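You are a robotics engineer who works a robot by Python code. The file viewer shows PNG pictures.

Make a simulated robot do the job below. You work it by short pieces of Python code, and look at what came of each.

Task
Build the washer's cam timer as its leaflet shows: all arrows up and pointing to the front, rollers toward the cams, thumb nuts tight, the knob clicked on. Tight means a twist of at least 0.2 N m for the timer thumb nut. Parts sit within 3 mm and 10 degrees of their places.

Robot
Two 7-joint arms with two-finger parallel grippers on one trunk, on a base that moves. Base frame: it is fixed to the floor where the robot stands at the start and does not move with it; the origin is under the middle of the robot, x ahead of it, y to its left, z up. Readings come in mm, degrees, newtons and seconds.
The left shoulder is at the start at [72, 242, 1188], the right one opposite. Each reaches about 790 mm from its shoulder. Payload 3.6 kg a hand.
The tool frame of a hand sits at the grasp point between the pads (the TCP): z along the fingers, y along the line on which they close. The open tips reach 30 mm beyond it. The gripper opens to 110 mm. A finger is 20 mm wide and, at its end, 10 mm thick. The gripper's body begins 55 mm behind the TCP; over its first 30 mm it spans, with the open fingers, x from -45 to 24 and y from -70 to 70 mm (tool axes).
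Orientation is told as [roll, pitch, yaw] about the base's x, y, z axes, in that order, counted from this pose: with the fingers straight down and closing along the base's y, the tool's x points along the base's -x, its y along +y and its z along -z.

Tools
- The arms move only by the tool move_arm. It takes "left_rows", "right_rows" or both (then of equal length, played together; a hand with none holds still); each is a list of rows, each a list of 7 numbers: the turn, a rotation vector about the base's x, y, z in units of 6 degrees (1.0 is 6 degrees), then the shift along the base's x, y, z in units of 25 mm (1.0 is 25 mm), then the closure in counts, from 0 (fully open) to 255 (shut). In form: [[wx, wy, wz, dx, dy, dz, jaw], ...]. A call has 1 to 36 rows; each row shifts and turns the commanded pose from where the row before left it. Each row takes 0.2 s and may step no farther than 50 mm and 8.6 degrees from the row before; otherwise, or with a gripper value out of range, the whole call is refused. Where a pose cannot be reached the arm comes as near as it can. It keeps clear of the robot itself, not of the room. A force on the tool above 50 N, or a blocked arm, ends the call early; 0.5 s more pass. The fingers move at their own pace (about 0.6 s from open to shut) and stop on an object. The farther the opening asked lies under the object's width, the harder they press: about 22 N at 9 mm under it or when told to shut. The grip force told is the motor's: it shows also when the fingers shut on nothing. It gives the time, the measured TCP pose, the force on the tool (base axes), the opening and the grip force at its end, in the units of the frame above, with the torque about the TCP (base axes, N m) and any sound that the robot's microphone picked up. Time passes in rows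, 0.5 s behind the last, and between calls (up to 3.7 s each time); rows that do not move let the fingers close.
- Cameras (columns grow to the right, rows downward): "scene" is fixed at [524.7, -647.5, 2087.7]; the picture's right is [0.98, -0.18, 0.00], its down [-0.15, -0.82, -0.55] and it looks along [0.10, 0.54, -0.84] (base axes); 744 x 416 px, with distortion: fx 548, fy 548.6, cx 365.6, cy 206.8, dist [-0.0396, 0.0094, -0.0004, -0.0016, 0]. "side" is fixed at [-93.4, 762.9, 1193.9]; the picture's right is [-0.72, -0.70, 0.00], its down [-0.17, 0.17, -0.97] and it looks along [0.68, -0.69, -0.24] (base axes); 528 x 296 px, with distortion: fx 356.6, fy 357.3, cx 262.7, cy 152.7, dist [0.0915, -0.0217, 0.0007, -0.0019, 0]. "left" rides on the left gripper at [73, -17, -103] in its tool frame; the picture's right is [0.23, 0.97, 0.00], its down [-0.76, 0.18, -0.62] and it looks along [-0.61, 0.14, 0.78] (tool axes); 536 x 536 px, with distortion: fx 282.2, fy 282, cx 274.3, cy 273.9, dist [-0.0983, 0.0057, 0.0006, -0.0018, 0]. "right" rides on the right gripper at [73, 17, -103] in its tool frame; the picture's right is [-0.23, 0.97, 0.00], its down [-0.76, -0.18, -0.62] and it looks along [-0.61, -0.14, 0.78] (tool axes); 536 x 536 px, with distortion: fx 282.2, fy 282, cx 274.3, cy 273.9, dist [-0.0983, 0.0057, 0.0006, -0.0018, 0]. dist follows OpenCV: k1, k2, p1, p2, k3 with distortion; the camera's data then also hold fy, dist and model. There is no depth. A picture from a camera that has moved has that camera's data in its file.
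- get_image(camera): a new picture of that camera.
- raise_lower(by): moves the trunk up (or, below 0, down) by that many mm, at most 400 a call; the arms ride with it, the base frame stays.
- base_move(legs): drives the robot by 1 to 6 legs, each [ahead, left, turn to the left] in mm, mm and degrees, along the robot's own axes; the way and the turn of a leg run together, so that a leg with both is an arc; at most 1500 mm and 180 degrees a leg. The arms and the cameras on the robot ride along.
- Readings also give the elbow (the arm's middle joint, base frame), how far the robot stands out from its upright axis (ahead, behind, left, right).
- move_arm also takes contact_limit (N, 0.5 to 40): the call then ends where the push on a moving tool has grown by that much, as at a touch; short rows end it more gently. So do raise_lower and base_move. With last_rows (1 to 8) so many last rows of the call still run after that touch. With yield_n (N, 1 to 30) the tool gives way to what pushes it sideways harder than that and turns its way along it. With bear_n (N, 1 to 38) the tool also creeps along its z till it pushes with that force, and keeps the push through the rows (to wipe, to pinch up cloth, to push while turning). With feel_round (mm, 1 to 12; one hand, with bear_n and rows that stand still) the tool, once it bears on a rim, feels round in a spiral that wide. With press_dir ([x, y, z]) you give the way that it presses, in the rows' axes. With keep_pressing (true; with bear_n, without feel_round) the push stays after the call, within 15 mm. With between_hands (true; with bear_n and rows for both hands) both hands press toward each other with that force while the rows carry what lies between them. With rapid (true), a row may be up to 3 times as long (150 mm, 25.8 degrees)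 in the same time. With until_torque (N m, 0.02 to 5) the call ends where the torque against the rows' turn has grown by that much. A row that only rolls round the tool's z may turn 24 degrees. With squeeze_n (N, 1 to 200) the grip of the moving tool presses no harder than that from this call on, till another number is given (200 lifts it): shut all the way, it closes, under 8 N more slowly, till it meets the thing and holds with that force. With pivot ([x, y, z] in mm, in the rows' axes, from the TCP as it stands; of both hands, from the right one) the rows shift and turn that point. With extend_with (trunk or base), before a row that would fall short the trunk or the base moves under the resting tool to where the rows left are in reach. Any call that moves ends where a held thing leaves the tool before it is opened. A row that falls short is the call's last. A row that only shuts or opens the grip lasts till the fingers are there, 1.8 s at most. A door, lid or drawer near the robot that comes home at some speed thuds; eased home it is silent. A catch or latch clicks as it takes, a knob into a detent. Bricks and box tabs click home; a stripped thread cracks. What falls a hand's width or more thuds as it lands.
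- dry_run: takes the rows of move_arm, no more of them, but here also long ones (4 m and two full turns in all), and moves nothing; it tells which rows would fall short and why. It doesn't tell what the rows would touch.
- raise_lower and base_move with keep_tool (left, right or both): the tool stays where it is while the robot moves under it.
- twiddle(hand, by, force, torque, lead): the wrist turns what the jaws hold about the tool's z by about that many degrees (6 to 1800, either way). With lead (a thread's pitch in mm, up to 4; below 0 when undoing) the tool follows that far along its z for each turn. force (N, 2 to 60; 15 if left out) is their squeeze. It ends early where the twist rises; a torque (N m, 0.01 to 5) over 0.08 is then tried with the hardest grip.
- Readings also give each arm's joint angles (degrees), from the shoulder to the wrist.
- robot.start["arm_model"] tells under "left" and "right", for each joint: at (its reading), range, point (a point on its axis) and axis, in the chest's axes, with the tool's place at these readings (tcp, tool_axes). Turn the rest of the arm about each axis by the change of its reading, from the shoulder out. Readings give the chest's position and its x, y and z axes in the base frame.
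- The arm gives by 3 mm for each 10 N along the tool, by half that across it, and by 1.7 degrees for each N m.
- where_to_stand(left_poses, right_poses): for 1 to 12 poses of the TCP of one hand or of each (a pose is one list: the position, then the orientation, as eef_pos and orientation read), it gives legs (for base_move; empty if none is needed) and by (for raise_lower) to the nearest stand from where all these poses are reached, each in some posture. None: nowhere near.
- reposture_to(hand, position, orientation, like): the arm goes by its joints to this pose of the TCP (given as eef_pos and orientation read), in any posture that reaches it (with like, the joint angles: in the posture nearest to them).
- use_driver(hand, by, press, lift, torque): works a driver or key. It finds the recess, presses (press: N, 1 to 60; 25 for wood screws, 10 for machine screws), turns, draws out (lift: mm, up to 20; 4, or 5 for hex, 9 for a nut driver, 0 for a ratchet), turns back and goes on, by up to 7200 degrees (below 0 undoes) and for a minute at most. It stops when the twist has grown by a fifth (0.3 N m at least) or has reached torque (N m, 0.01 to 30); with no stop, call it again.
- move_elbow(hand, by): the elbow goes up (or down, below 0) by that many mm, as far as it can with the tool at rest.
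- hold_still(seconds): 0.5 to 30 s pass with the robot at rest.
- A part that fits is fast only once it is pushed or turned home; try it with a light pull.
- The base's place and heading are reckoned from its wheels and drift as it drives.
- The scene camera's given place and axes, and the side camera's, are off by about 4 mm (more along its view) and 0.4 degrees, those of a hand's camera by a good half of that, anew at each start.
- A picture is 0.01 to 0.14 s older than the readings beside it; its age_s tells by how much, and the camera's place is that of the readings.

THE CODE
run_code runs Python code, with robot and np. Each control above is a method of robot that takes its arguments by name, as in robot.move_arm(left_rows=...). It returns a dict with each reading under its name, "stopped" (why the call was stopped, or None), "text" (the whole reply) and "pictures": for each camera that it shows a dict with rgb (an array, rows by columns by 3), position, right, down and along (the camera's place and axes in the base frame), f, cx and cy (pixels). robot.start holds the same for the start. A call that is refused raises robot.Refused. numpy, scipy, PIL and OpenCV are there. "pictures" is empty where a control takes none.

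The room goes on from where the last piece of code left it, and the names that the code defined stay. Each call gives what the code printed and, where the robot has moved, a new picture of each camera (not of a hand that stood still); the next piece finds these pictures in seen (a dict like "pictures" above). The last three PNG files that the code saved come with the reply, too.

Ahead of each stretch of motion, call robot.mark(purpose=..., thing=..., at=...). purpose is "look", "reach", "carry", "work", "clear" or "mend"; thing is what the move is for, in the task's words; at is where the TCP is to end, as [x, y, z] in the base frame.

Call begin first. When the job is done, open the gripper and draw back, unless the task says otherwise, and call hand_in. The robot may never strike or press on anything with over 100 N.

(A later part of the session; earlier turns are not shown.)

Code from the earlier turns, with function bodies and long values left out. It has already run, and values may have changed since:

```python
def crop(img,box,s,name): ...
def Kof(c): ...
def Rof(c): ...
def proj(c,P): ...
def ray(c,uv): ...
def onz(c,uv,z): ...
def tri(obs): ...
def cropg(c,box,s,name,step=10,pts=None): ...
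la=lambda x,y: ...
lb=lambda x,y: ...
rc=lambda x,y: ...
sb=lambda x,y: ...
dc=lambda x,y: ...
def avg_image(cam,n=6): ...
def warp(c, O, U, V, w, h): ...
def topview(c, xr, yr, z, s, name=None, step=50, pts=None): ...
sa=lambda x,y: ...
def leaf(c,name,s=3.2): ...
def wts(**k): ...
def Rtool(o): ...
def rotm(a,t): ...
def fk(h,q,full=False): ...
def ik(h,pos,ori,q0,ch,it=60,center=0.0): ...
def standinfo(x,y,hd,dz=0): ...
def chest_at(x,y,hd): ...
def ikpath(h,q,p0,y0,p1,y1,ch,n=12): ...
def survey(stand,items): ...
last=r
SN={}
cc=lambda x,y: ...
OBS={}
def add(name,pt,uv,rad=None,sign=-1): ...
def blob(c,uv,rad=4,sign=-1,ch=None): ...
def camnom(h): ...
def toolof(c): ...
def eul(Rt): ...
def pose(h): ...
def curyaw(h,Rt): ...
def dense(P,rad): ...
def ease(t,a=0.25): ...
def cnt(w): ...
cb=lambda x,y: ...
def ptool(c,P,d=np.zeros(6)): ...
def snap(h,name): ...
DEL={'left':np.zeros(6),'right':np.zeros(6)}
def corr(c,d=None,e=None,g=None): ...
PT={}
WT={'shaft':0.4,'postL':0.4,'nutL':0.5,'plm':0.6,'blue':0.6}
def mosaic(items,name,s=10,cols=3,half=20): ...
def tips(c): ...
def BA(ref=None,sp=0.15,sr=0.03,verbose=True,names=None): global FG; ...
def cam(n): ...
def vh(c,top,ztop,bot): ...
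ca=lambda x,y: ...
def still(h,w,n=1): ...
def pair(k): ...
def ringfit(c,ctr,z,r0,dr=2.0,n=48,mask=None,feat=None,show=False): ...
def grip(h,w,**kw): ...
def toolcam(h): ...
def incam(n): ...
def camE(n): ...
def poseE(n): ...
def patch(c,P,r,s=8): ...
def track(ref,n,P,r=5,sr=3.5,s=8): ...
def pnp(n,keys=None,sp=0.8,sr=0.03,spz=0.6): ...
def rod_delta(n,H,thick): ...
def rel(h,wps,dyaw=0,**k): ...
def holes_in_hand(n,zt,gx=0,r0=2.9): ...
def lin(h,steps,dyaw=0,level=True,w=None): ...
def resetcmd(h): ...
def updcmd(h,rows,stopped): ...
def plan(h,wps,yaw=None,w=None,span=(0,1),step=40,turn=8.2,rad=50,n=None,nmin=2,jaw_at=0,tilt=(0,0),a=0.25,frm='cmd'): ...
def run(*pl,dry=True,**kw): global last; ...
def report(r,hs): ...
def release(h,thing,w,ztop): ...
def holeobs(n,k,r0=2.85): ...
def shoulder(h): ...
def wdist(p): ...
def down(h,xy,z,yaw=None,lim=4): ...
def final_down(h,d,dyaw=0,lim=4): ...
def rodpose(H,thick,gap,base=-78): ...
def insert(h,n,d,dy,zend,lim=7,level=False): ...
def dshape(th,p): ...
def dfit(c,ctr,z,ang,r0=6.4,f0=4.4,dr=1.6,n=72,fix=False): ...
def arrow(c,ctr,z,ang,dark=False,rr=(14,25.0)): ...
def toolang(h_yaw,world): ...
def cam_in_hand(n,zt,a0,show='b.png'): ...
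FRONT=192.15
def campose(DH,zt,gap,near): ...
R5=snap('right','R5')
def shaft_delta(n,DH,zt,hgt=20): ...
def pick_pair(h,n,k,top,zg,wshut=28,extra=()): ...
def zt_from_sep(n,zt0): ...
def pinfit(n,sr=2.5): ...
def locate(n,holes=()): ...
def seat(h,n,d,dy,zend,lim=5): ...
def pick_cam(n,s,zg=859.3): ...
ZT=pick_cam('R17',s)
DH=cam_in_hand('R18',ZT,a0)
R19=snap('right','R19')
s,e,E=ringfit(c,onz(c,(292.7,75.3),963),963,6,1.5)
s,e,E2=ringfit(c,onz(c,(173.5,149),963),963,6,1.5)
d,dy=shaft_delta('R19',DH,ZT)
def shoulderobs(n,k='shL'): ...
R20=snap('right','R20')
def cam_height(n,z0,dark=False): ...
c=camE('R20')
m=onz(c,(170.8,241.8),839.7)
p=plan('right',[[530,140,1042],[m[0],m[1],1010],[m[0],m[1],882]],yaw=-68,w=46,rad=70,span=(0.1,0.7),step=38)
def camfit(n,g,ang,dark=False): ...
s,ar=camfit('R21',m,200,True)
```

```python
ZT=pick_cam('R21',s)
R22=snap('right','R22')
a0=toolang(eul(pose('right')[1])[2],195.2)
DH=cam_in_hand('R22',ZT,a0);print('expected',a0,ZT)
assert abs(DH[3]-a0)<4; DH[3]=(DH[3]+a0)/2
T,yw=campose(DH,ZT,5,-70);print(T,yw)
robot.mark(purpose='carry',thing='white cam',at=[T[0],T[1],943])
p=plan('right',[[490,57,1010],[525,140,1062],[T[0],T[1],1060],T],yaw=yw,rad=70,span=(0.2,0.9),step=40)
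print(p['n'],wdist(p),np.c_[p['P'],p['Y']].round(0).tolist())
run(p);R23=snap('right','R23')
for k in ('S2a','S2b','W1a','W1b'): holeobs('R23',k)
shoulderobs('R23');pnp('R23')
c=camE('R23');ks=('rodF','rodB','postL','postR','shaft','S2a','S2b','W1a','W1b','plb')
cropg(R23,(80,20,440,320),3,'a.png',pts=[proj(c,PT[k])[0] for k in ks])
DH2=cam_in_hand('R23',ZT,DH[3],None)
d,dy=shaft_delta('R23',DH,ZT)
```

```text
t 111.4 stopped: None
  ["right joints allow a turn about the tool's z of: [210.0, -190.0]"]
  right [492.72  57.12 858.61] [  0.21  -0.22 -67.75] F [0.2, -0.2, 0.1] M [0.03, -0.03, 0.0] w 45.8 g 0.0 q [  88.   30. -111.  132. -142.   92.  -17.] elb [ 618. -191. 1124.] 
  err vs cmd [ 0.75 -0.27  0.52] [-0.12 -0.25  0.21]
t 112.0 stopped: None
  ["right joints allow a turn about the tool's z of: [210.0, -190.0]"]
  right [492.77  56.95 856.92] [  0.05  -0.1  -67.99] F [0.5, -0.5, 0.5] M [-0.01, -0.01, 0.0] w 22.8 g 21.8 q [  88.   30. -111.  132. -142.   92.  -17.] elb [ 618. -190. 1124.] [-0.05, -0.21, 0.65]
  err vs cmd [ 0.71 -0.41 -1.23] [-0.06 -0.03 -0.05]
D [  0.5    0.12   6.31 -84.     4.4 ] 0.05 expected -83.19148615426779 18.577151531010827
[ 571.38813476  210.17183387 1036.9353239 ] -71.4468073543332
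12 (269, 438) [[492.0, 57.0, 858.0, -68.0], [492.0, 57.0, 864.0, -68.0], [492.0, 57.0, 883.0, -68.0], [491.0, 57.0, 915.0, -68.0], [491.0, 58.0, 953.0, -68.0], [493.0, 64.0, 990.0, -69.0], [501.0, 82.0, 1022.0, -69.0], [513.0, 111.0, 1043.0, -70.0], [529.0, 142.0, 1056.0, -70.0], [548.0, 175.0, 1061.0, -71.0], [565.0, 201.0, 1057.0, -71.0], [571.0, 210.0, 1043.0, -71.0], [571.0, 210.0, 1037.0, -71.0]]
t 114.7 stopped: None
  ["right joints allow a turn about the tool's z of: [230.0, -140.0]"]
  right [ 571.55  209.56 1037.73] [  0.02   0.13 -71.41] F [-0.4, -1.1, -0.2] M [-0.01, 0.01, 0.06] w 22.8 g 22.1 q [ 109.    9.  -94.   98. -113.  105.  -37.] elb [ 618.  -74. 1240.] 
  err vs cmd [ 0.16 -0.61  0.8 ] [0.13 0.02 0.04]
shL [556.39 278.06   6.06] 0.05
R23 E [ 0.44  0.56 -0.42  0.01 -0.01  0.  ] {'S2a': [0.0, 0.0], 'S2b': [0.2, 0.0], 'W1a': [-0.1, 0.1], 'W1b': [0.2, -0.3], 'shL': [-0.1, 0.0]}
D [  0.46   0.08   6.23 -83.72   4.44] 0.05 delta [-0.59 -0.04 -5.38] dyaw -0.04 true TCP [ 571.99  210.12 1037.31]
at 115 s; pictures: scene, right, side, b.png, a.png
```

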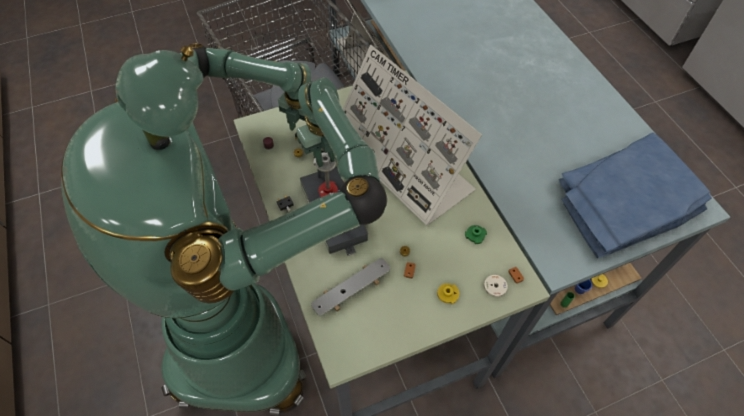

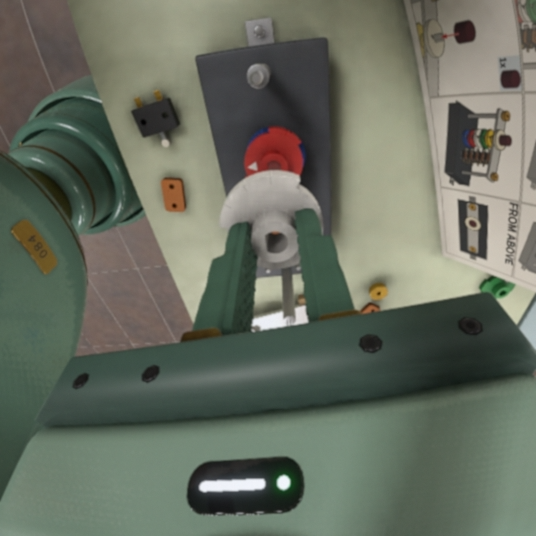

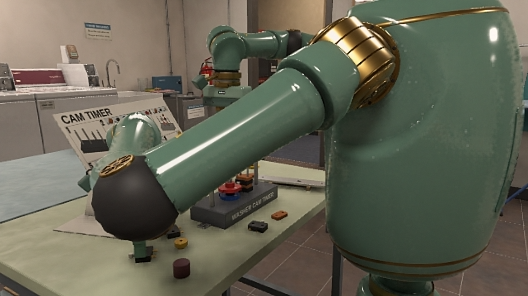

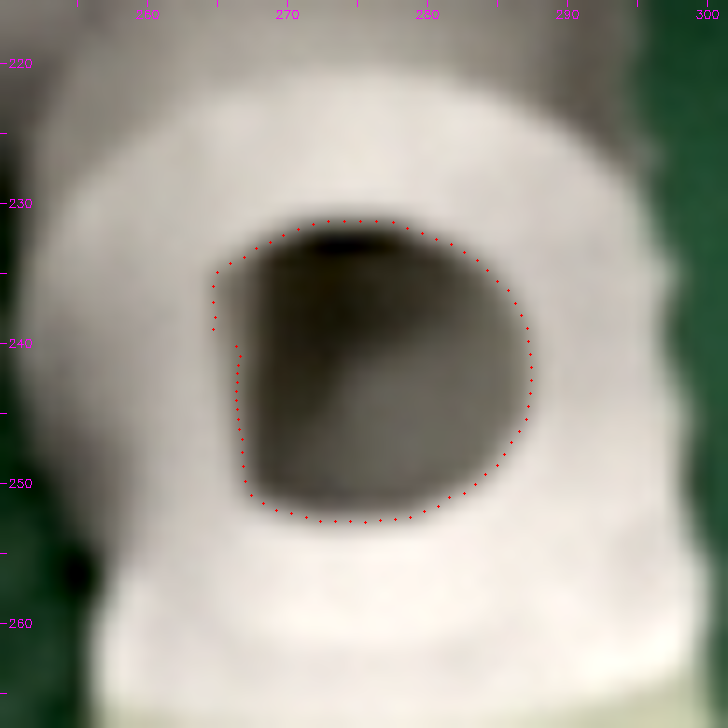

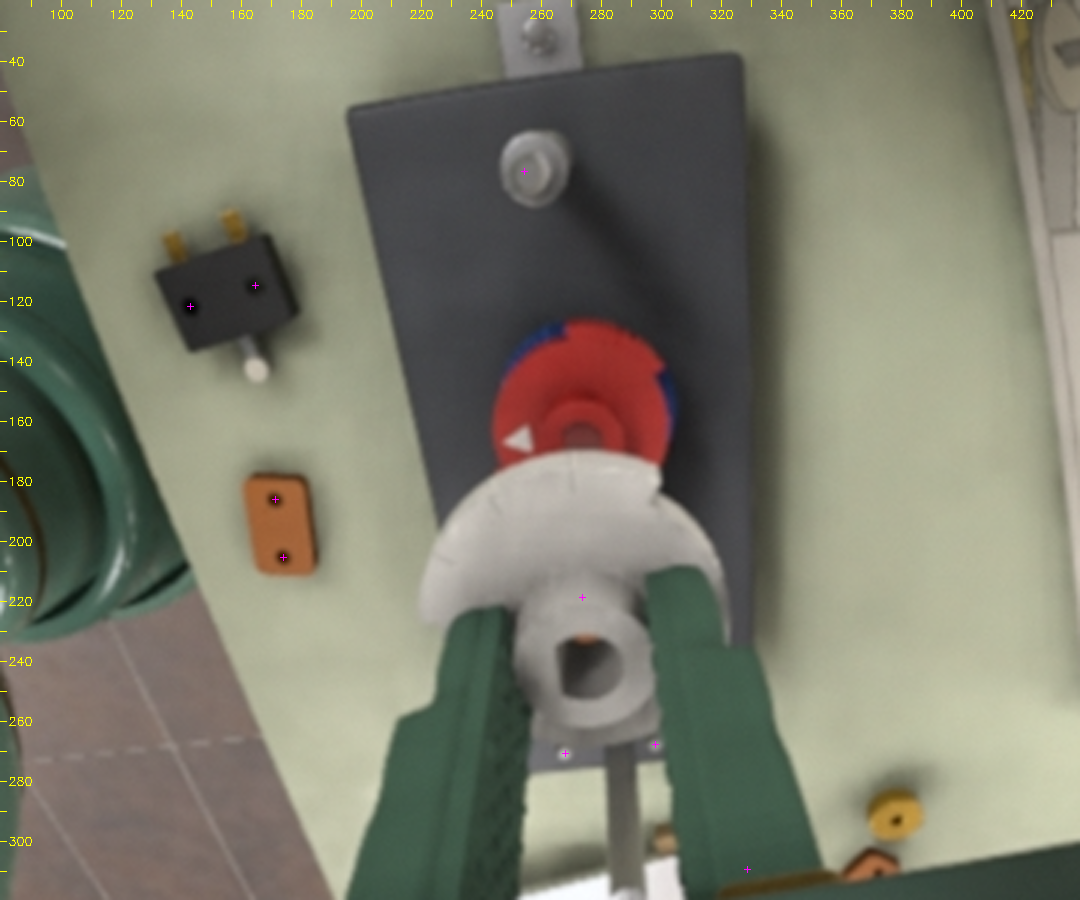

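```python
seat('right','R23',d,dy,943,lim=7)
release('right','white cam',36,1036)
R24=snap('right','R24');cropg(R24,(160,40,380,300),3,'a.png')
m,an=pair('S4');print(m,an)
robot.mark(purpose='reach',thing='spacer',at=[m[0],m[1],870])
p=plan('right',[[620,140,1048],[m[0],m[1],1010],[m[0],m[1],870]],yaw=an-180,w=40,rad=100,span=(0.1,0.8),step=44)
print(p['n'],wdist(p),np.c_[p['P'],p['Y']].round(0).tolist())
run(p);R25=snap('right','R25')
```

```text
t 119.6 stopped: None
  ["right joints allow a turn about the tool's z of: [230.0, -140.0]"]
  right [571.11 209.4  942.96] [  0.14  -0.   -71.51] F [2.0, -1.6, 0.8] M [-0.07, -0.06, -0.03] w 22.8 g 21.8 q [  98.    8.  -99.   98. -121.   97.  -32.] elb [ 620.  -71. 1182.] 
  err vs cmd [ 0.29 -0.67  0.25] [ 0.03 -0.14 -0.02]
t 121.5 stopped: None
  ["right joints allow a turn about the tool's z of: [230.0, -140.0]"]
  right [ 569.39  208.64 1035.71] [  0.15  -0.04 -71.46] F [0.2, 0.2, 0.1] M [-0.03, -0.01, 0.0] w 35.9 g 0.1 q [ 108.    9.  -94.   99. -113.  104.  -36.] elb [ 617.  -79. 1241.] 
  err vs cmd [-1.46 -1.36 -0.29] [-0.01 -0.14  0.03]
[745.13688407 -31.26737203 827.70222882] 66.41693354279043
13 (414, 462) [[571.0, 210.0, 1036.0, -71.0], [574.0, 205.0, 1037.0, -71.0], [585.0, 189.0, 1040.0, -72.0], [604.0, 163.0, 1042.0, -77.0], [629.0, 129.0, 1041.0, -82.0], [653.0, 95.0, 1037.0, -88.0], [678.0, 61.0, 1031.0, -93.0], [702.0, 28.0, 1021.0, -99.0], [724.0, -2.0, 1002.0, -104.0], [739.0, -22.0, 969.0, -110.0], [745.0, -31.0, 928.0, -113.0], [745.0, -31.0, 896.0, -114.0], [745.0, -31.0, 876.0, -114.0], [745.0, -31.0, 870.0, -114.0]]
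t 124.5 stopped: None
  ["right joints allow a turn about the tool's z of: [220.0, -150.0]"]
  right [744.95 -33.05 869.27] [  -0.04   -0.12 -113.6 ] F [0.2, 0.1, 0.2] M [-0.01, 0.02, 0.0] w 39.8 g 0.0 q [  90.   45. -101.   92. -122.   88.  -27.] elb [ 598. -267. 1144.] 
  err vs cmd [-0.19 -1.78 -0.73] [-0.1   0.09 -0.02]
at 124 s; pictures: scene, right, side, a.png
```

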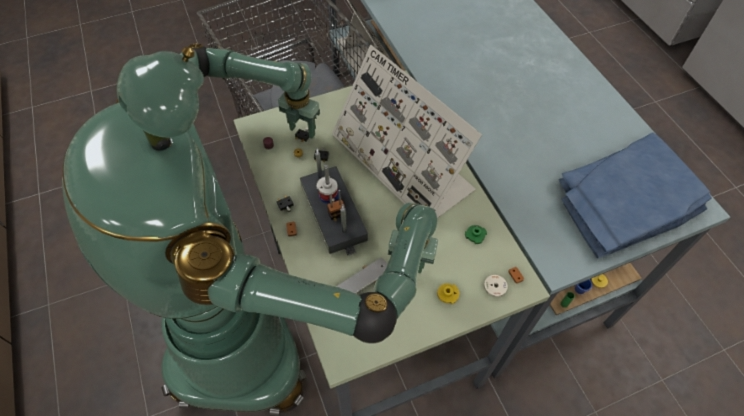

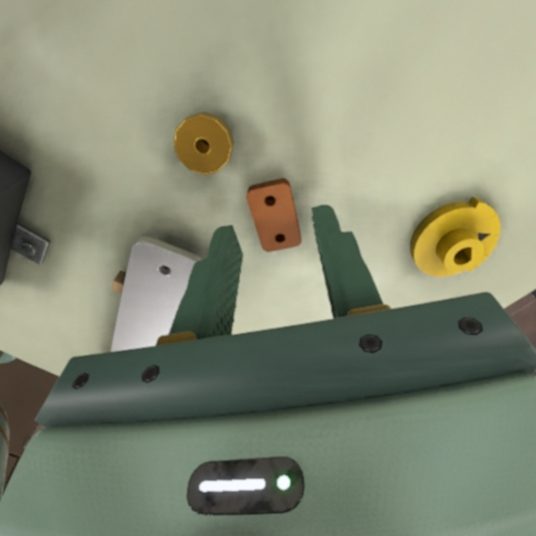

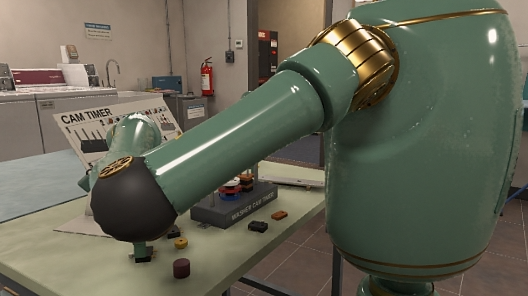

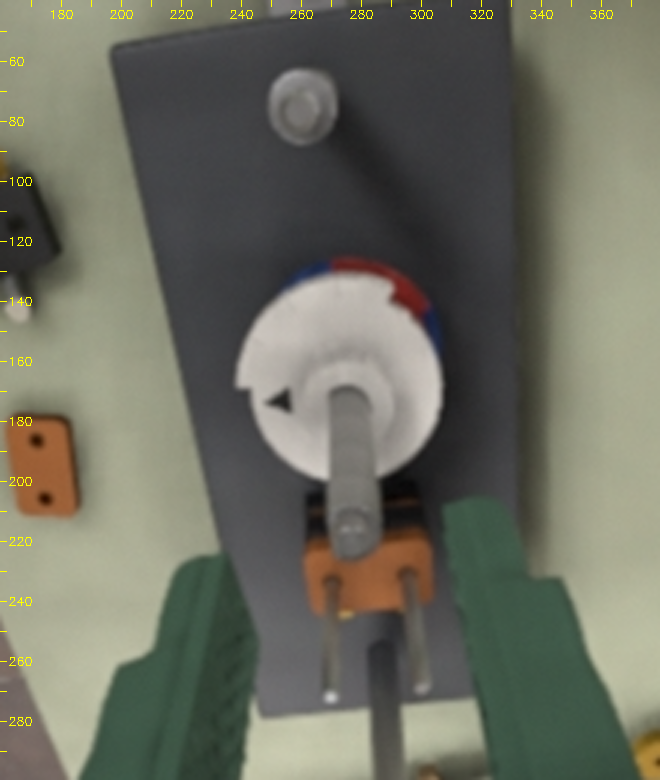

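```python
L18=snap('left','L18')
robot.mark(purpose='reach',thing='third switch',at=[525,469,853])
pick_pair('left','L18','W5',831.7,853)
L19=snap('left','L19');z0=(pose('left')[0][2]+853)/2-831.7
H,z1=zt_from_sep('L19',z0);print(H.round(2),z0,z1);ZT=z0 if abs(z0-z1)>1.5 else (2*z0+z1)/3;H=holes_in_hand('L19',ZT)
cropg(L19,(180,140,380,320),3,'b.png')
T,an=rodpose(H,12,7);print(T,an)
robot.mark(purpose='carry',thing='third switch',at=[T[0],T[1],934])
p=plan('left',[[525,465,990],[545,290,1056],[T[0],T[1],1048],T],yaw=an,rad=90,span=(0.1,0.85),step=42)
print(p['n'],wdist(p),np.c_[p['P'],p['Y']].round(0).tolist())
```

```text
L18 E [ 0.57 -0.39  0.17 -0.   -0.   -0.  ] {'W5a': [0.1, 0.1], 'W5b': [-0.1, -0.0]}
t 126.3 stopped: None
  ["left joints allow a turn about the tool's z of: [110.0, -230.0]"]
  left [524.6  467.96 854.69] [   0.07   -0.13 -127.05] F [-1.3, 0.0, 0.0] M [0.04, 0.02, 0.0] w 57.4 g 0.1 q [  50.   53.  -54.  109.  101. -114.  -59.] elb [ 262.  589. 1038.] 
  err vs cmd [ 0.83 -0.96  1.16] [-0.13  0.03  0.12]
t 126.9 stopped: None
  ["left joints allow a turn about the tool's z of: [110.0, -230.0]"]
  left [525.05 468.17 854.2 ] [   0.04   -0.14 -127.04] F [-0.2, -1.5, 0.1] M [-0.04, 0.02, 0.02] w 39.7 g 22.0 q [  50.   53.  -54.  109.  101. -114.  -59.] elb [ 262.  589. 1038.] [0.16, -0.16, 0.0]
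  err vs cmd [ 1.17 -0.63  0.52] [-0.11  0.06  0.11]
[[  0.25 -11.98  21.9 ]
 [  0.14  12.07  21.9 ]] 21.89836530524508 21.646386269933018
[ 584.16906257  149.5398436  1000.80558736] -77.84110618432605
16 (359, 438) [[524.0, 469.0, 854.0, -127.0], [524.0, 469.0, 859.0, -127.0], [524.0, 468.0, 874.0, -127.0], [524.0, 468.0, 899.0, -125.0], [525.0, 463.0, 933.0, -120.0], [527.0, 448.0, 970.0, -115.0], [530.0, 422.0, 999.0, -110.0], [534.0, 388.0, 1019.0, -105.0], [538.0, 350.0, 1033.0, -101.0], [544.0, 312.0, 1043.0, -96.0], [551.0, 274.0, 1050.0, -91.0], [560.0, 235.0, 1052.0, -86.0], [571.0, 197.0, 1050.0, -81.0], [580.0, 165.0, 1039.0, -78.0], [584.0, 150.0, 1021.0, -78.0], [584.0, 150.0, 1006.0, -78.0], [584.0, 150.0, 1001.0, -78.0]]
at 127 s; pictures: scene, left, side, b.png
```

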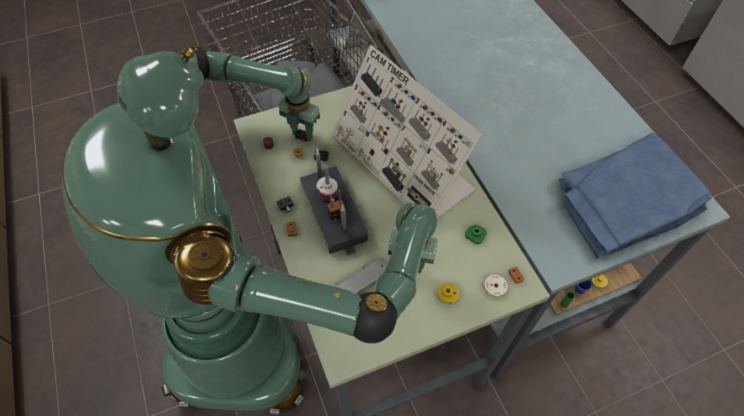

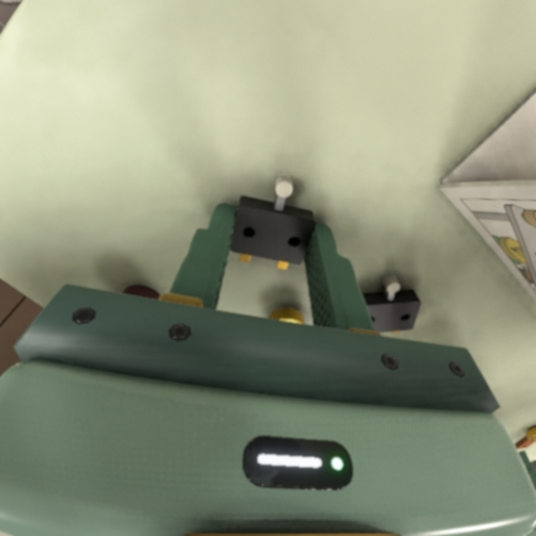

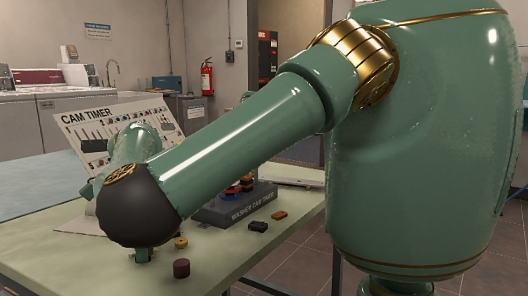

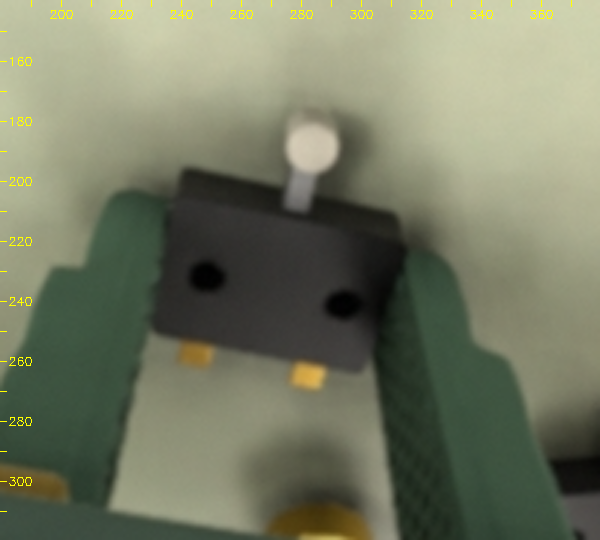

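```python
run(p);L20=snap('left','L20');cropg(L20,(170,60,400,320),3,'a.png')
locate('L20',('S2a','S2b'));H2=holes_in_hand('L20',ZT,H[0,0]);print(H2.round(2));d,dy=rod_delta('L20',(H+H2)/2,12)
```

```text
t 130.4 stopped: None
  ["left joints allow a turn about the tool's z of: [230.0, -190.0]"]
  left [ 586.23  149.75 1002.35] [ -0.03  -0.36 -77.88] F [0.2, 0.2, -0.5] M [0.01, -0.02, -0.03] w 39.7 g 21.6 q [  95.    7.  -85.   98.  126. -117.   36.] elb [ 481.  417. 1168.] 
  err vs cmd [2.06 0.21 1.55] [-0.36 -0.05 -0.04]
pin [1.05 0.11] 0.56
L20 E [-1.15 -0.04  0.3   0.02  0.01 -0.02] {'shaft': [-0.0, 0.2], 'S2a': [0.0, -0.2], 'S2b': [-0.1, -0.3]}
[[  0.18 -12.09  21.81]
 [  0.16  11.93  21.81]]
delta [-0.89  0.07 -8.85] dyaw 0.21 hole sep 24.02 true TCP [ 585.08  149.72 1002.66]
at 130 s; pictures: scene, left, side, a.png
```

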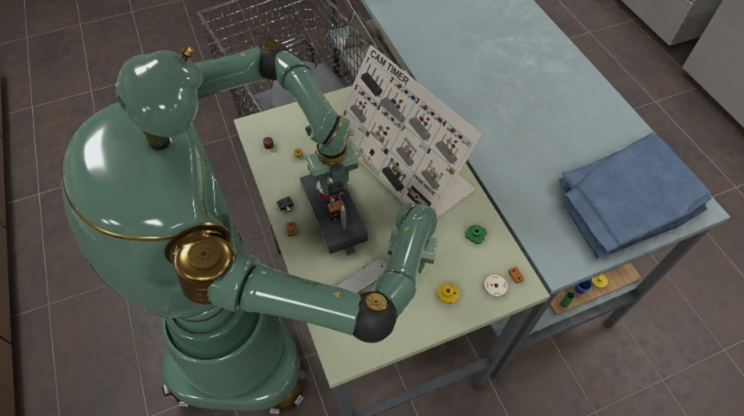

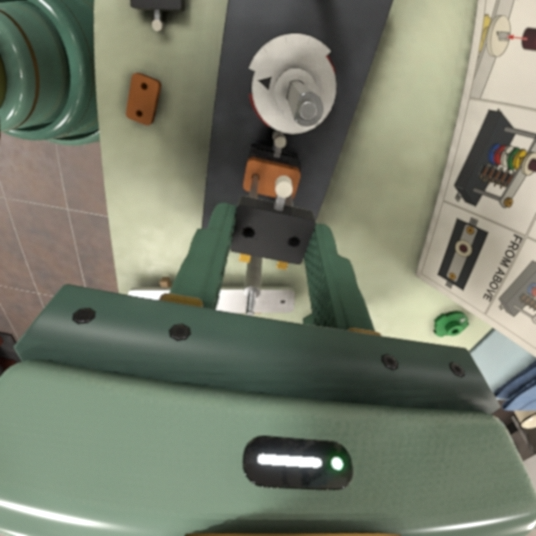

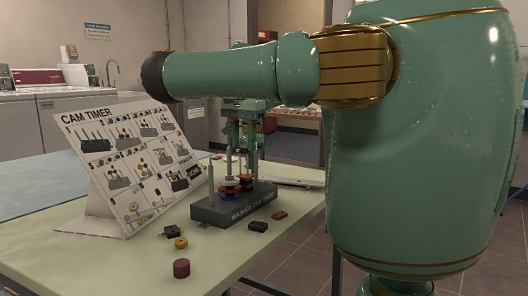

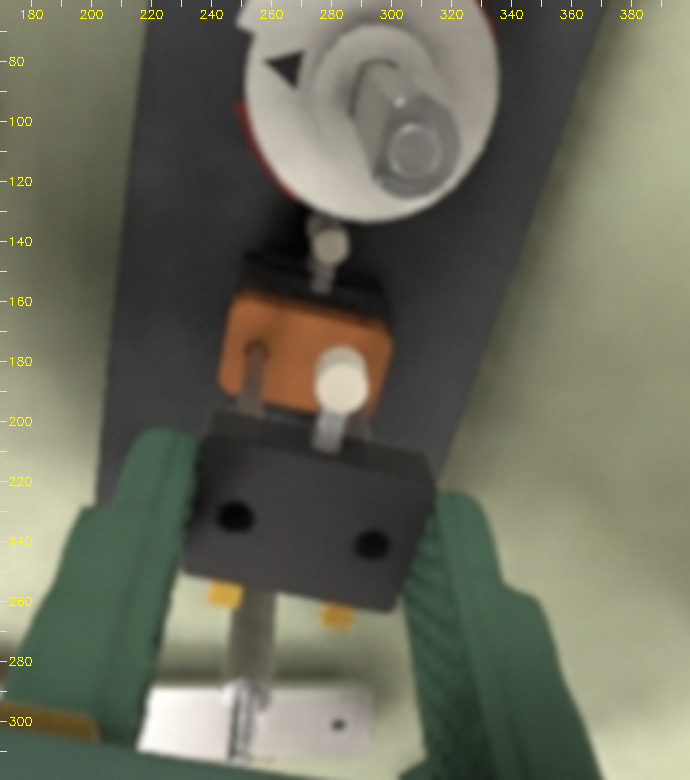

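```python
seat('left','L20',d,dy,899.7+12+ZT+1.2,lim=7)
release('left','third switch',52,1002)
L21=snap('left','L21');cropg(L21,(170,60,400,320),3,'a.png')
m,an=pair('S2');print(m,an)
robot.mark(purpose='reach',thing='third spacer',at=[m[0],m[1],869])
p=plan('left',[[520,148,1015],[m[0],m[1],980],[m[0],m[1],869]],yaw=an-180,w=40,rad=70,span=(0.1,0.8),step=36)
print(p['n'],wdist(p),np.c_[p['P'],p['Y']].round(0).tolist())
run(p);L22=snap('left','L22');cropg(L22,(180,140,380,320),3,'b.png')
```

```text
t 134.3 stopped: None
  ["left joints allow a turn about the tool's z of: [230.0, -190.0]"]
  left [582.92 149.   932.48] [ -0.01  -0.22 -77.53] F [2.5, 1.6, 3.4] M [0.06, -0.03, 0.0] w 39.7 g 21.5 q [  85.    7.  -87.   97.  114. -114.   33.] elb [ 470.  415. 1117.] 
  err vs cmd [-0.59 -0.63 -0.56] [-0.18 -0.04  0.1 ]
t 136.3 stopped: None
  ["left joints allow a turn about the tool's z of: [230.0, -190.0]"]
  left [ 583.41  149.23 1002.75] [ -0.01  -0.35 -77.42] F [0.6, 0.8, 0.3] M [-0.01, -0.02, 0.04] w 52.7 g 0.1 q [  95.    7.  -85.   98.  126. -116.   36.] elb [ 479.  419. 1170.] 
  err vs cmd [-0.04 -0.32  0.75] [-0.28 -0.06  0.2 ]
[458.66430044 145.60986747 827.76819535] 91.19806788985784
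9 (335, 438) [[583.0, 150.0, 1002.0, -78.0], [576.0, 149.0, 1004.0, -78.0], [553.0, 149.0, 1008.0, -79.0], [519.0, 148.0, 1008.0, -81.0], [487.0, 147.0, 996.0, -83.0], [467.0, 146.0, 968.0, -85.0], [460.0, 146.0, 934.0, -87.0], [459.0, 146.0, 900.0, -89.0], [459.0, 146.0, 877.0, -89.0], [459.0, 146.0, 869.0, -89.0]]
t 138.4 stopped: None
  ["left joints allow a turn about the tool's z of: [220.0, -130.0]"]
  left [458.31 146.97 868.56] [ -0.15  -0.01 -88.67] F [-0.2, 0.2, -0.9] M [0.03, 0.02, 0.02] w 40.4 g 0.2 q [  76.   12.  -97.  120.  102. -111.   41.] elb [ 447.  434. 1067.] 
  err vs cmd [-0.35  1.36 -0.44] [-0.01  0.15  0.13]
at 138 s; pictures: scene, left, side, a.png, b.png
```

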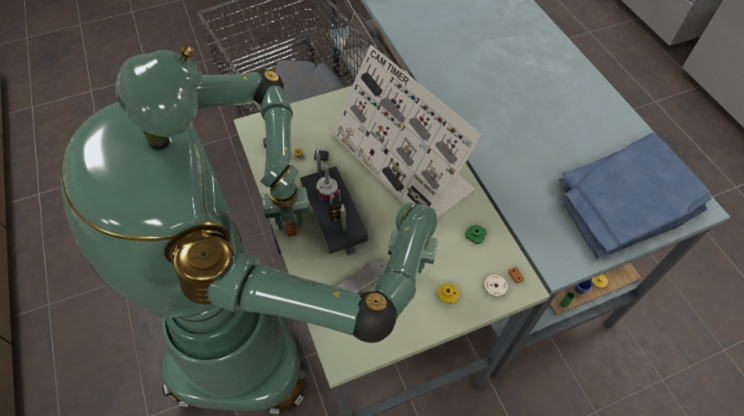

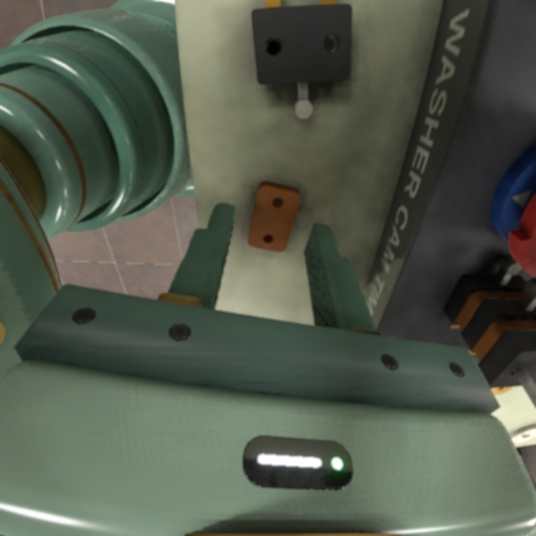

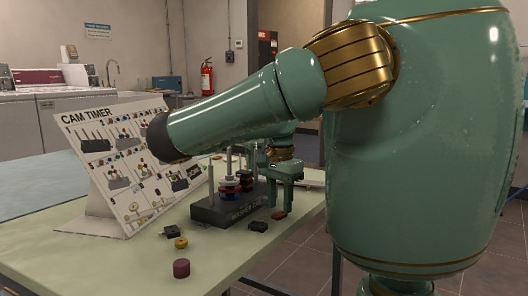

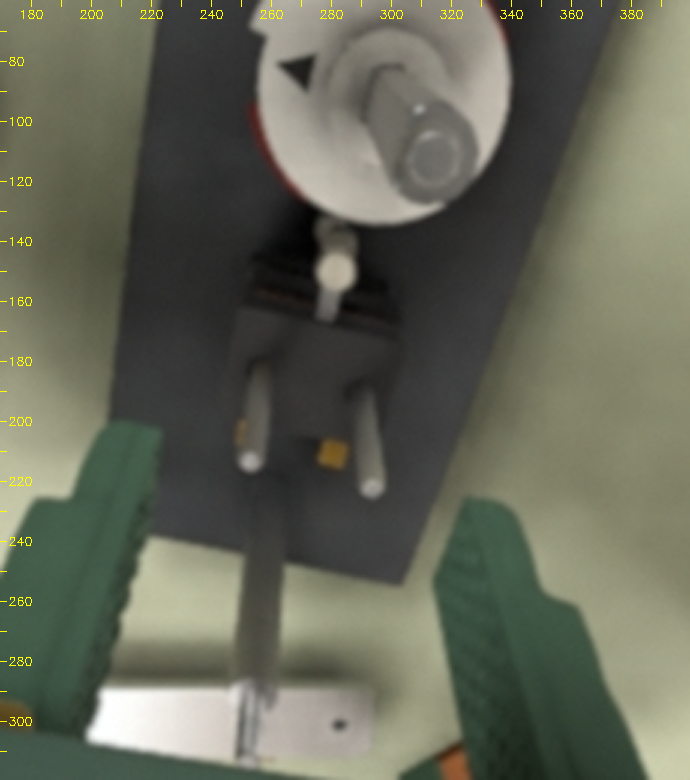

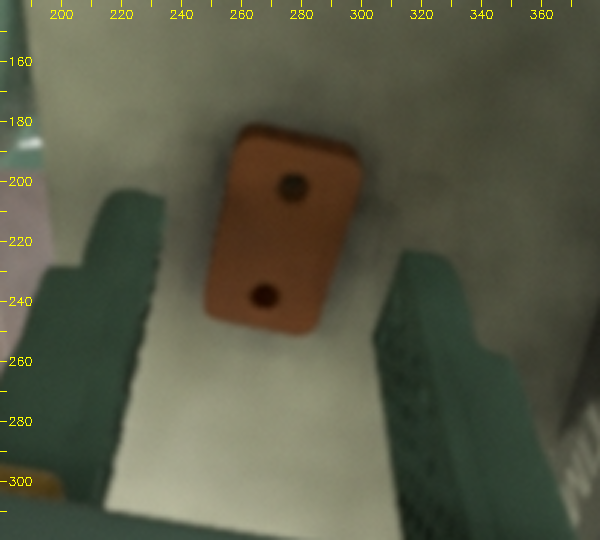

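```python
def pick_pair(h,n,k,top,zg,across=False,extra=()):
    for a in [k+'a',k+'b']+list(extra): holeobs(n,a)
    pnp(n);pt,Rt=poseE(n);m,an=pair(k)
    dy=(an-(0 if across else 90)-eul(Rt)[2]+90)%180-90
    final_down(h,[m[0]-pt[0],m[1]-pt[1],zg-pt[2]],dy)
    z=pose(h)[0][2]
    assert last['stopped'] is None and zg-2.2<z<zg+2.2,z
    grip(h,10 if across else 28)
    assert (18<last[h+'_width']<25) if across else (38<last[h+'_width']<41)
    return (z+pose(h)[0][2]+zg)/3-top
def holes_across(n,zt,gx=0,r0=2.9):
    c=incam(n);out=[]
    for x in (-12,12):
        g=blob(c,proj(c,[gx+x,0,zt])[0],9);g=onz(c,g,zt)
        s,e,E=ringfit(c,g,zt,r0,1.4);out.append([s[0],s[1],zt])
    return np.array(out)
z0=pick_pair('left','L22','S2',827.7,852,True,('W1a',))
L23=snap('left','L23');holeobs('L23','W1a');holeobs('L23','W1b');pnp('L23');ZT=(z0+poseE('L23')[0][2]-827.7)/2
H=holes_across('L23',ZT);print(H.round(2),z0,ZT,np.linalg.norm(H[0]-H[1]))
cropg(L23,(200,160,340,300),4,'b.png',pts=proj(incam('L23'),H))
def rodpose2(H,thick,gap,near):
    v=PT['rodB']-PT['rodF'];hv=H[1]-H[0]
    an=np.degrees(np.arctan2(v[1],v[0]))-180+np.degrees(np.arctan2(hv[1],hv[0]));an+=180*np.round((near-an)/180)
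    Rt=Rtool([0,0,an]);return (PT['rodF']+PT['rodB'])/2-Rt@(H.mean(0)+[0,0,thick])+[0,0,gap],an
T,an=rodpose2(H,8,7,-168);print(T,an)
robot.mark(purpose='carry',thing='third spacer',at=[T[0],T[1],945])
p=plan('left',[[458,146,990],[520,143,1025],[T[0],T[1],1022],T],yaw=an,rad=60,span=(0.2,0.95),step=36)
print(p['n'],wdist(p),np.c_[p['P'],p['Y']].round(0).tolist())
```

```text
L22 E [-0.58  0.17  1.71  0.   -0.    0.01] {'S2a': [0.2, 0.1], 'S2b': [0.2, 0.1], 'W1a': [-0.3, -0.1]}
t 140.0 stopped: None
  ["left joints allow a turn about the tool's z of: [210.0, -130.0]"]
  left [459.82 145.13 851.13] [ -0.04  -0.04 -88.65] F [0.4, 0.0, -0.4] M [-0.01, -0.05, 0.01] w 40.4 g 0.0 q [  73.   12.  -97.  118.   98. -111.   39.] elb [ 442.  431. 1049.] 
  err vs cmd [0.27 0.9  0.45] [-0.04  0.02  0.28]
t 140.8 stopped: None
  ["left joints allow a turn about the tool's z of: [210.0, -130.0]"]
  left [460.25 145.46 852.21] [ -0.09  -0.03 -89.21] F [-1.0, -0.5, 0.7] M [-0.01, 0.01, 0.0] w 23.3 g 21.7 q [  73.   11.  -97.  118.   99. -111.   38.] elb [ 442.  431. 1049.] [-0.03, 0.29, 0.83]
  err vs cmd [0.66 1.13 1.48] [-0.03  0.07 -0.3 ]
L23 E [-0.92 -0.81  4.05  0.    0.   -0.01] {'W1a': [-1.2, -0.4], 'W1b': [0.7, 0.6]}
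[[-12.79   0.35  26.33]
 [ 11.74   0.38  26.33]] 24.082999396103673 26.325081868471443 24.52501627648835
[ 584.58128662  150.24658058 1001.31629694] -167.75797822019862
16 (333, 438) [[460.0, 144.0, 851.0, -89.0], [460.0, 144.0, 854.0, -89.0], [459.0, 144.0, 862.0, -89.0], [459.0, 145.0, 877.0, -89.0], [459.0, 145.0, 897.0, -90.0], [459.0, 145.0, 920.0, -96.0], [459.0, 145.0, 944.0, -104.0], [462.0, 146.0, 967.0, -111.0], [470.0, 145.0, 988.0, -119.0], [486.0, 145.0, 1005.0, -127.0], [506.0, 144.0, 1016.0, -135.0], [529.0, 145.0, 1022.0, -142.0], [552.0, 147.0, 1024.0, -150.0], [572.0, 149.0, 1021.0, -158.0], [583.0, 150.0, 1013.0, -165.0], [585.0, 150.0, 1004.0, -168.0], [585.0, 150.0, 1001.0, -168.0]]
at 141 s; pictures: scene, left, side, b.png
```

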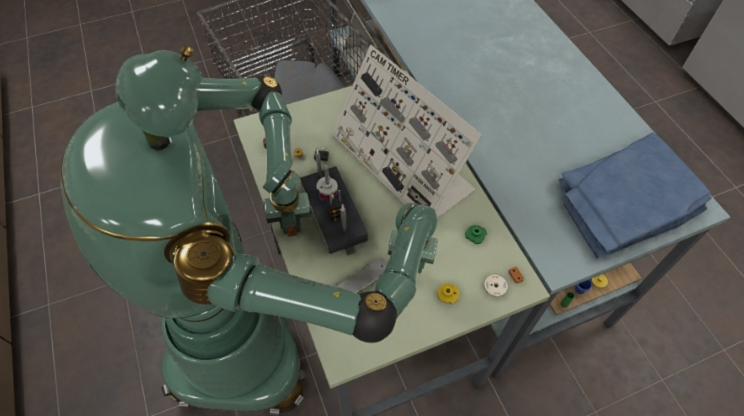

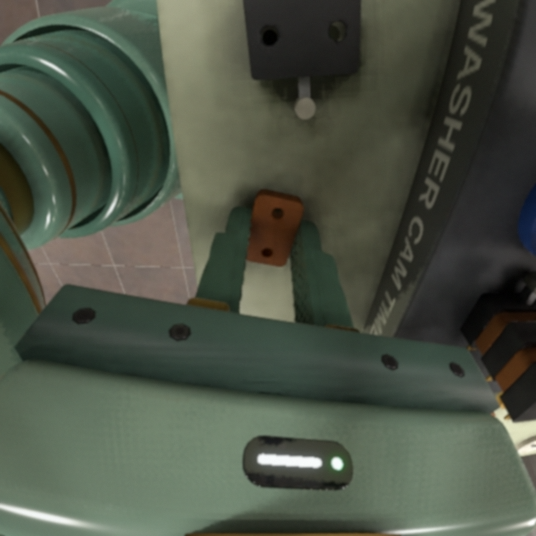

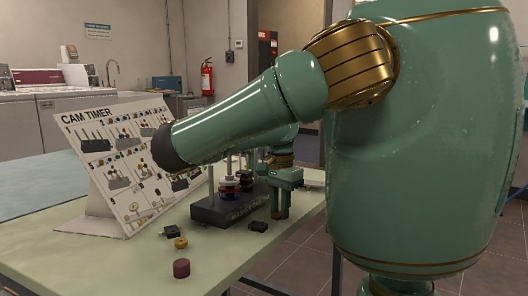

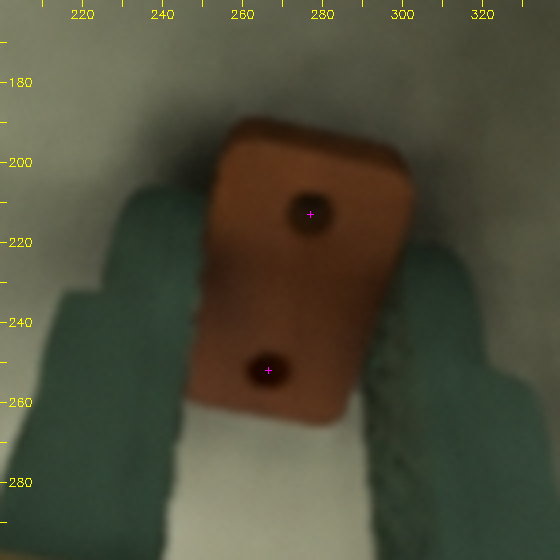

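```python
for k in [k for k in OBS if k[0] in('L23',) or k==('L22','W1a')]: del OBS[k]
ZT=23.9;H=holes_across('L23',ZT);print(H.round(2),np.linalg.norm(H[0]-H[1]))
T,an=rodpose2(H,8,7,-168);print(T,an)
p=plan('left',[[458,146,990],[520,143,1025],[T[0],T[1],1022],T],yaw=an,rad=60,span=(0.2,0.95),step=36)
run(p);L24=snap('left','L24')
c=cam('L24');ks=('rodF','rodB','postL','shL','postR','shaft','W1a','W1b','plb','plm','pla','W4a','W4b');print({k:proj(c,PT[k])[0].round(1).tolist() for k in ks})
cropg(L24,(40,80,460,320),3.2,'a.png',pts=[proj(c,PT[k])[0] for k in ks])
print(pinfit('L24'))
```

```text
[[-11.17   0.05  23.9 ]
 [ 12.89   0.08  23.9 ]] 24.055970863428374
[583.29024966 149.65801247 998.89121507] -167.7653993635358
t 144.2 stopped: None
  ["left joints allow a turn about the tool's z of: [140.0, -280.0]"]
  left [584.21 149.4  998.83] [   0.21    0.03 -167.71] F [-0.1, 0.6, -0.7] M [0.04, -0.01, 0.01] w 23.3 g 21.8 q [  82.    5.  -72.   98.  128. -137.  -43.] elb [ 474.  403. 1108.] 
  err vs cmd [ 0.92 -0.26 -0.06] [-0.2  -0.07  0.06]
{'rodF': [265.9, 239.0], 'rodB': [275.4, 202.0], 'postL': [7.4, 191.7], 'shL': [31.6, 177.0], 'postR': [377.8, 261.8], 'shaft': [135.0, 228.7], 'W1a': [157.3, 246.2], 'W1b': [154.6, 228.0], 'plb': [467.3, 152.0], 'plm': [429.9, 254.9], 'pla': [412.6, 298.2], 'W4a': [27.3, 57.0], 'W4b': [17.9, 80.8]}
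(array([136.72354437, 233.98981972]), array([-2.5       , -1.16205273]), np.float32(0.1691632))
at 144 s; pictures: scene, left, side, a.png
```

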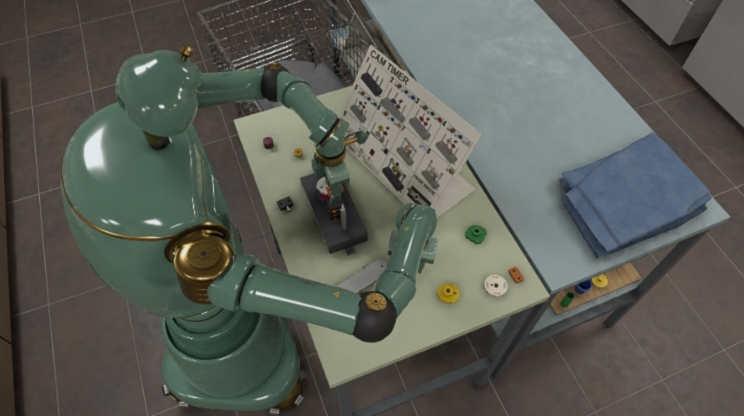

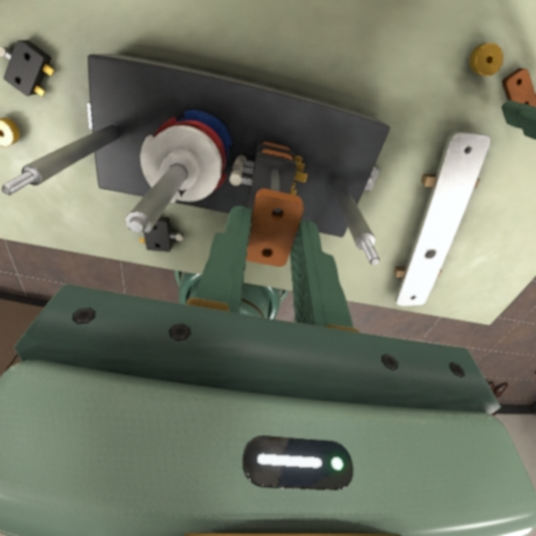

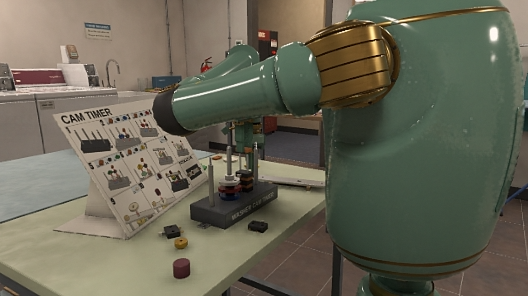

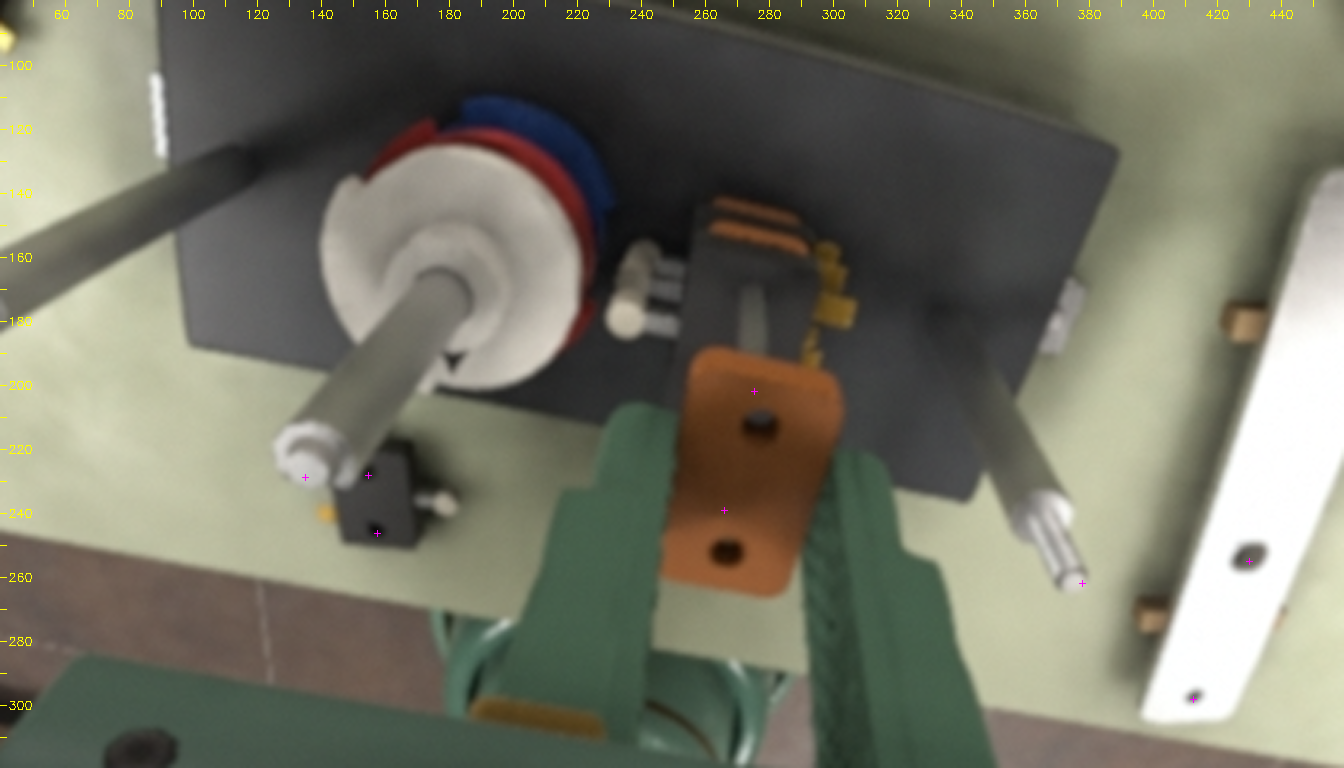

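```python
for k in ('W4a','W4b','W1a'): holeobs('L24',k)
add('L24','plb',(467.3,150.3),4);add('L24','pla',(412.5,297),3);add('L24','plm',(429.7,253.6));add('L24','S4b',proj(cam('L24'),PT['S4b'])[0]+[0,-1],4)
add('L24','shaft',(135.5,225.6));WT[('L24','shaft')]=0.6
add('L24','postR',(374.6,261.2));WT[('L24','postR')]=0.6
mosaic([(L24,OBS[('L24',k)],OBS[('L24',k)]) for k in ('shaft','postR','W4a','W1a','plb','S4b')],'a.png',s=12,half=14)
WT[('R5','postR')]=0.25;WT[('L7','postR')]=0.5
BA(sp=0.75,sr=0.03,verbose=False);pnp('L24');print({k:PT[k].round(2).tolist() for k in ('shaft','rodF','rodB','postL','shL','postR')},DEL)
H=holes_across('L23',ZT);H2=holes_across('L24',ZT);print(H.round(2),H2.round(2));d,dy=rod_delta('L24',H,8)
```

```text
L24 E [-0.87 -0.68  0.57 -0.02  0.01 -0.05] {'W4a': [0.2, -0.1], 'W4b': [-0.0, -0.2], 'W1a': [0.0, 0.1], 'plb': [-0.0, 0.6], 'pla': [-0.0, -0.1], 'plm': [0.3, -0.1], 'S4b': [-0.1, 0.1], 'shaft': [-0.4, -0.0], 'postR': [0.2, -0.1]}
{'shaft': [571.33, 210.53, 992.79], 'rodF': [572.35, 147.21, 959.94], 'rodB': [595.87, 152.27, 959.95], 'postL': [556.12, 279.03, 980.55], 'shL': [556.76, 278.79, 961.93], 'postR': [596.3, 92.99, 982.06]} {'left': array([ 0.92558715,  1.10610167, -1.45421385, -0.08032138,  0.03972594, -0.08456254]), 'right': array([ 0.63601945, -0.13117228,  1.86440019, -0.11696471, -0.08184244,  0.21448164])}
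[[-11.2    0.04  23.9 ]
 [ 12.86   0.06  23.9 ]] [[-11.31   0.06  23.9 ]
 [ 13.01   0.13  23.9 ]]
delta [-0.09  1.02 -7.56] dyaw -0.05 hole sep 24.06 true TCP [583.34 148.72 999.4 ]
at 144 s; pictures: a.png
```

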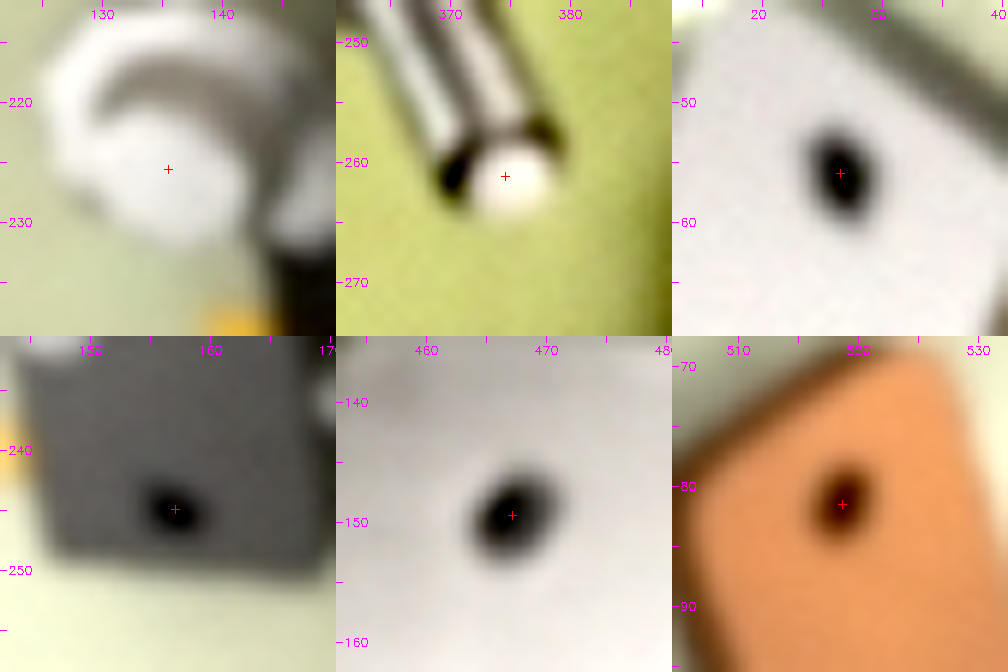

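```python
add('L24','shaft',(136.2,226.6));pnp('L24');d,dy=rod_delta('L24',H,8)
seat('left','L24',d,dy,911.7+8+ZT+1.5,lim=7)
release('left','third spacer',32,1002)
L25=snap('left','L25');cropg(L25,(100,100,400,300),3,'a.png')
m,an=pair('W1');print(m,an)
```

```text
L24 E [-0.8  -0.54  0.55 -0.04  0.02 -0.05] {'W4a': [0.2, 0.0], 'W4b': [-0.0, -0.1], 'W1a': [0.1, 0.2], 'plb': [0.0, 0.7], 'pla': [-0.0, -0.1], 'plm': [0.3, -0.1], 'S4b': [-0.0, 0.2], 'shaft': [-0.9, -0.8], 'postR': [0.3, 0.1]}
delta [-0.15  0.89 -7.54] dyaw -0.05 hole sep 24.06 true TCP [583.41 148.86 999.39]
t 147.6 stopped: None
  ["left joints allow a turn about the tool's z of: [140.0, -280.0]"]
  left [582.42 150.57 945.03] [   0.23    0.03 -167.7 ] F [0.0, -0.9, 0.4] M [-0.01, -0.02, 0.0] w 23.3 g 21.8 q [  74.    5.  -73.   98.  117. -135.  -48.] elb [ 456.  400. 1063.] 
  err vs cmd [-0.82  0.05  0.43] [-0.19 -0.07  0.1 ]
t 148.9 stopped: None
  ["left joints allow a turn about the tool's z of: [140.0, -280.0]"]
  left [ 584.33  149.31 1002.58] [   0.26    0.08 -167.7 ] F [-0.2, -0.1, 0.4] M [0.02, 0.02, 0.01] w 31.8 g 0.1 q [  83.    5.  -73.   98.  128. -137.  -43.] elb [ 472.  405. 1113.] 
  err vs cmd [ 1.18 -1.21  0.58] [-0.2  -0.12  0.1 ]
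[449.72432297 230.21169109 831.78990161] 18.629933619442195
at 149 s; pictures: scene, left, side, a.png
```

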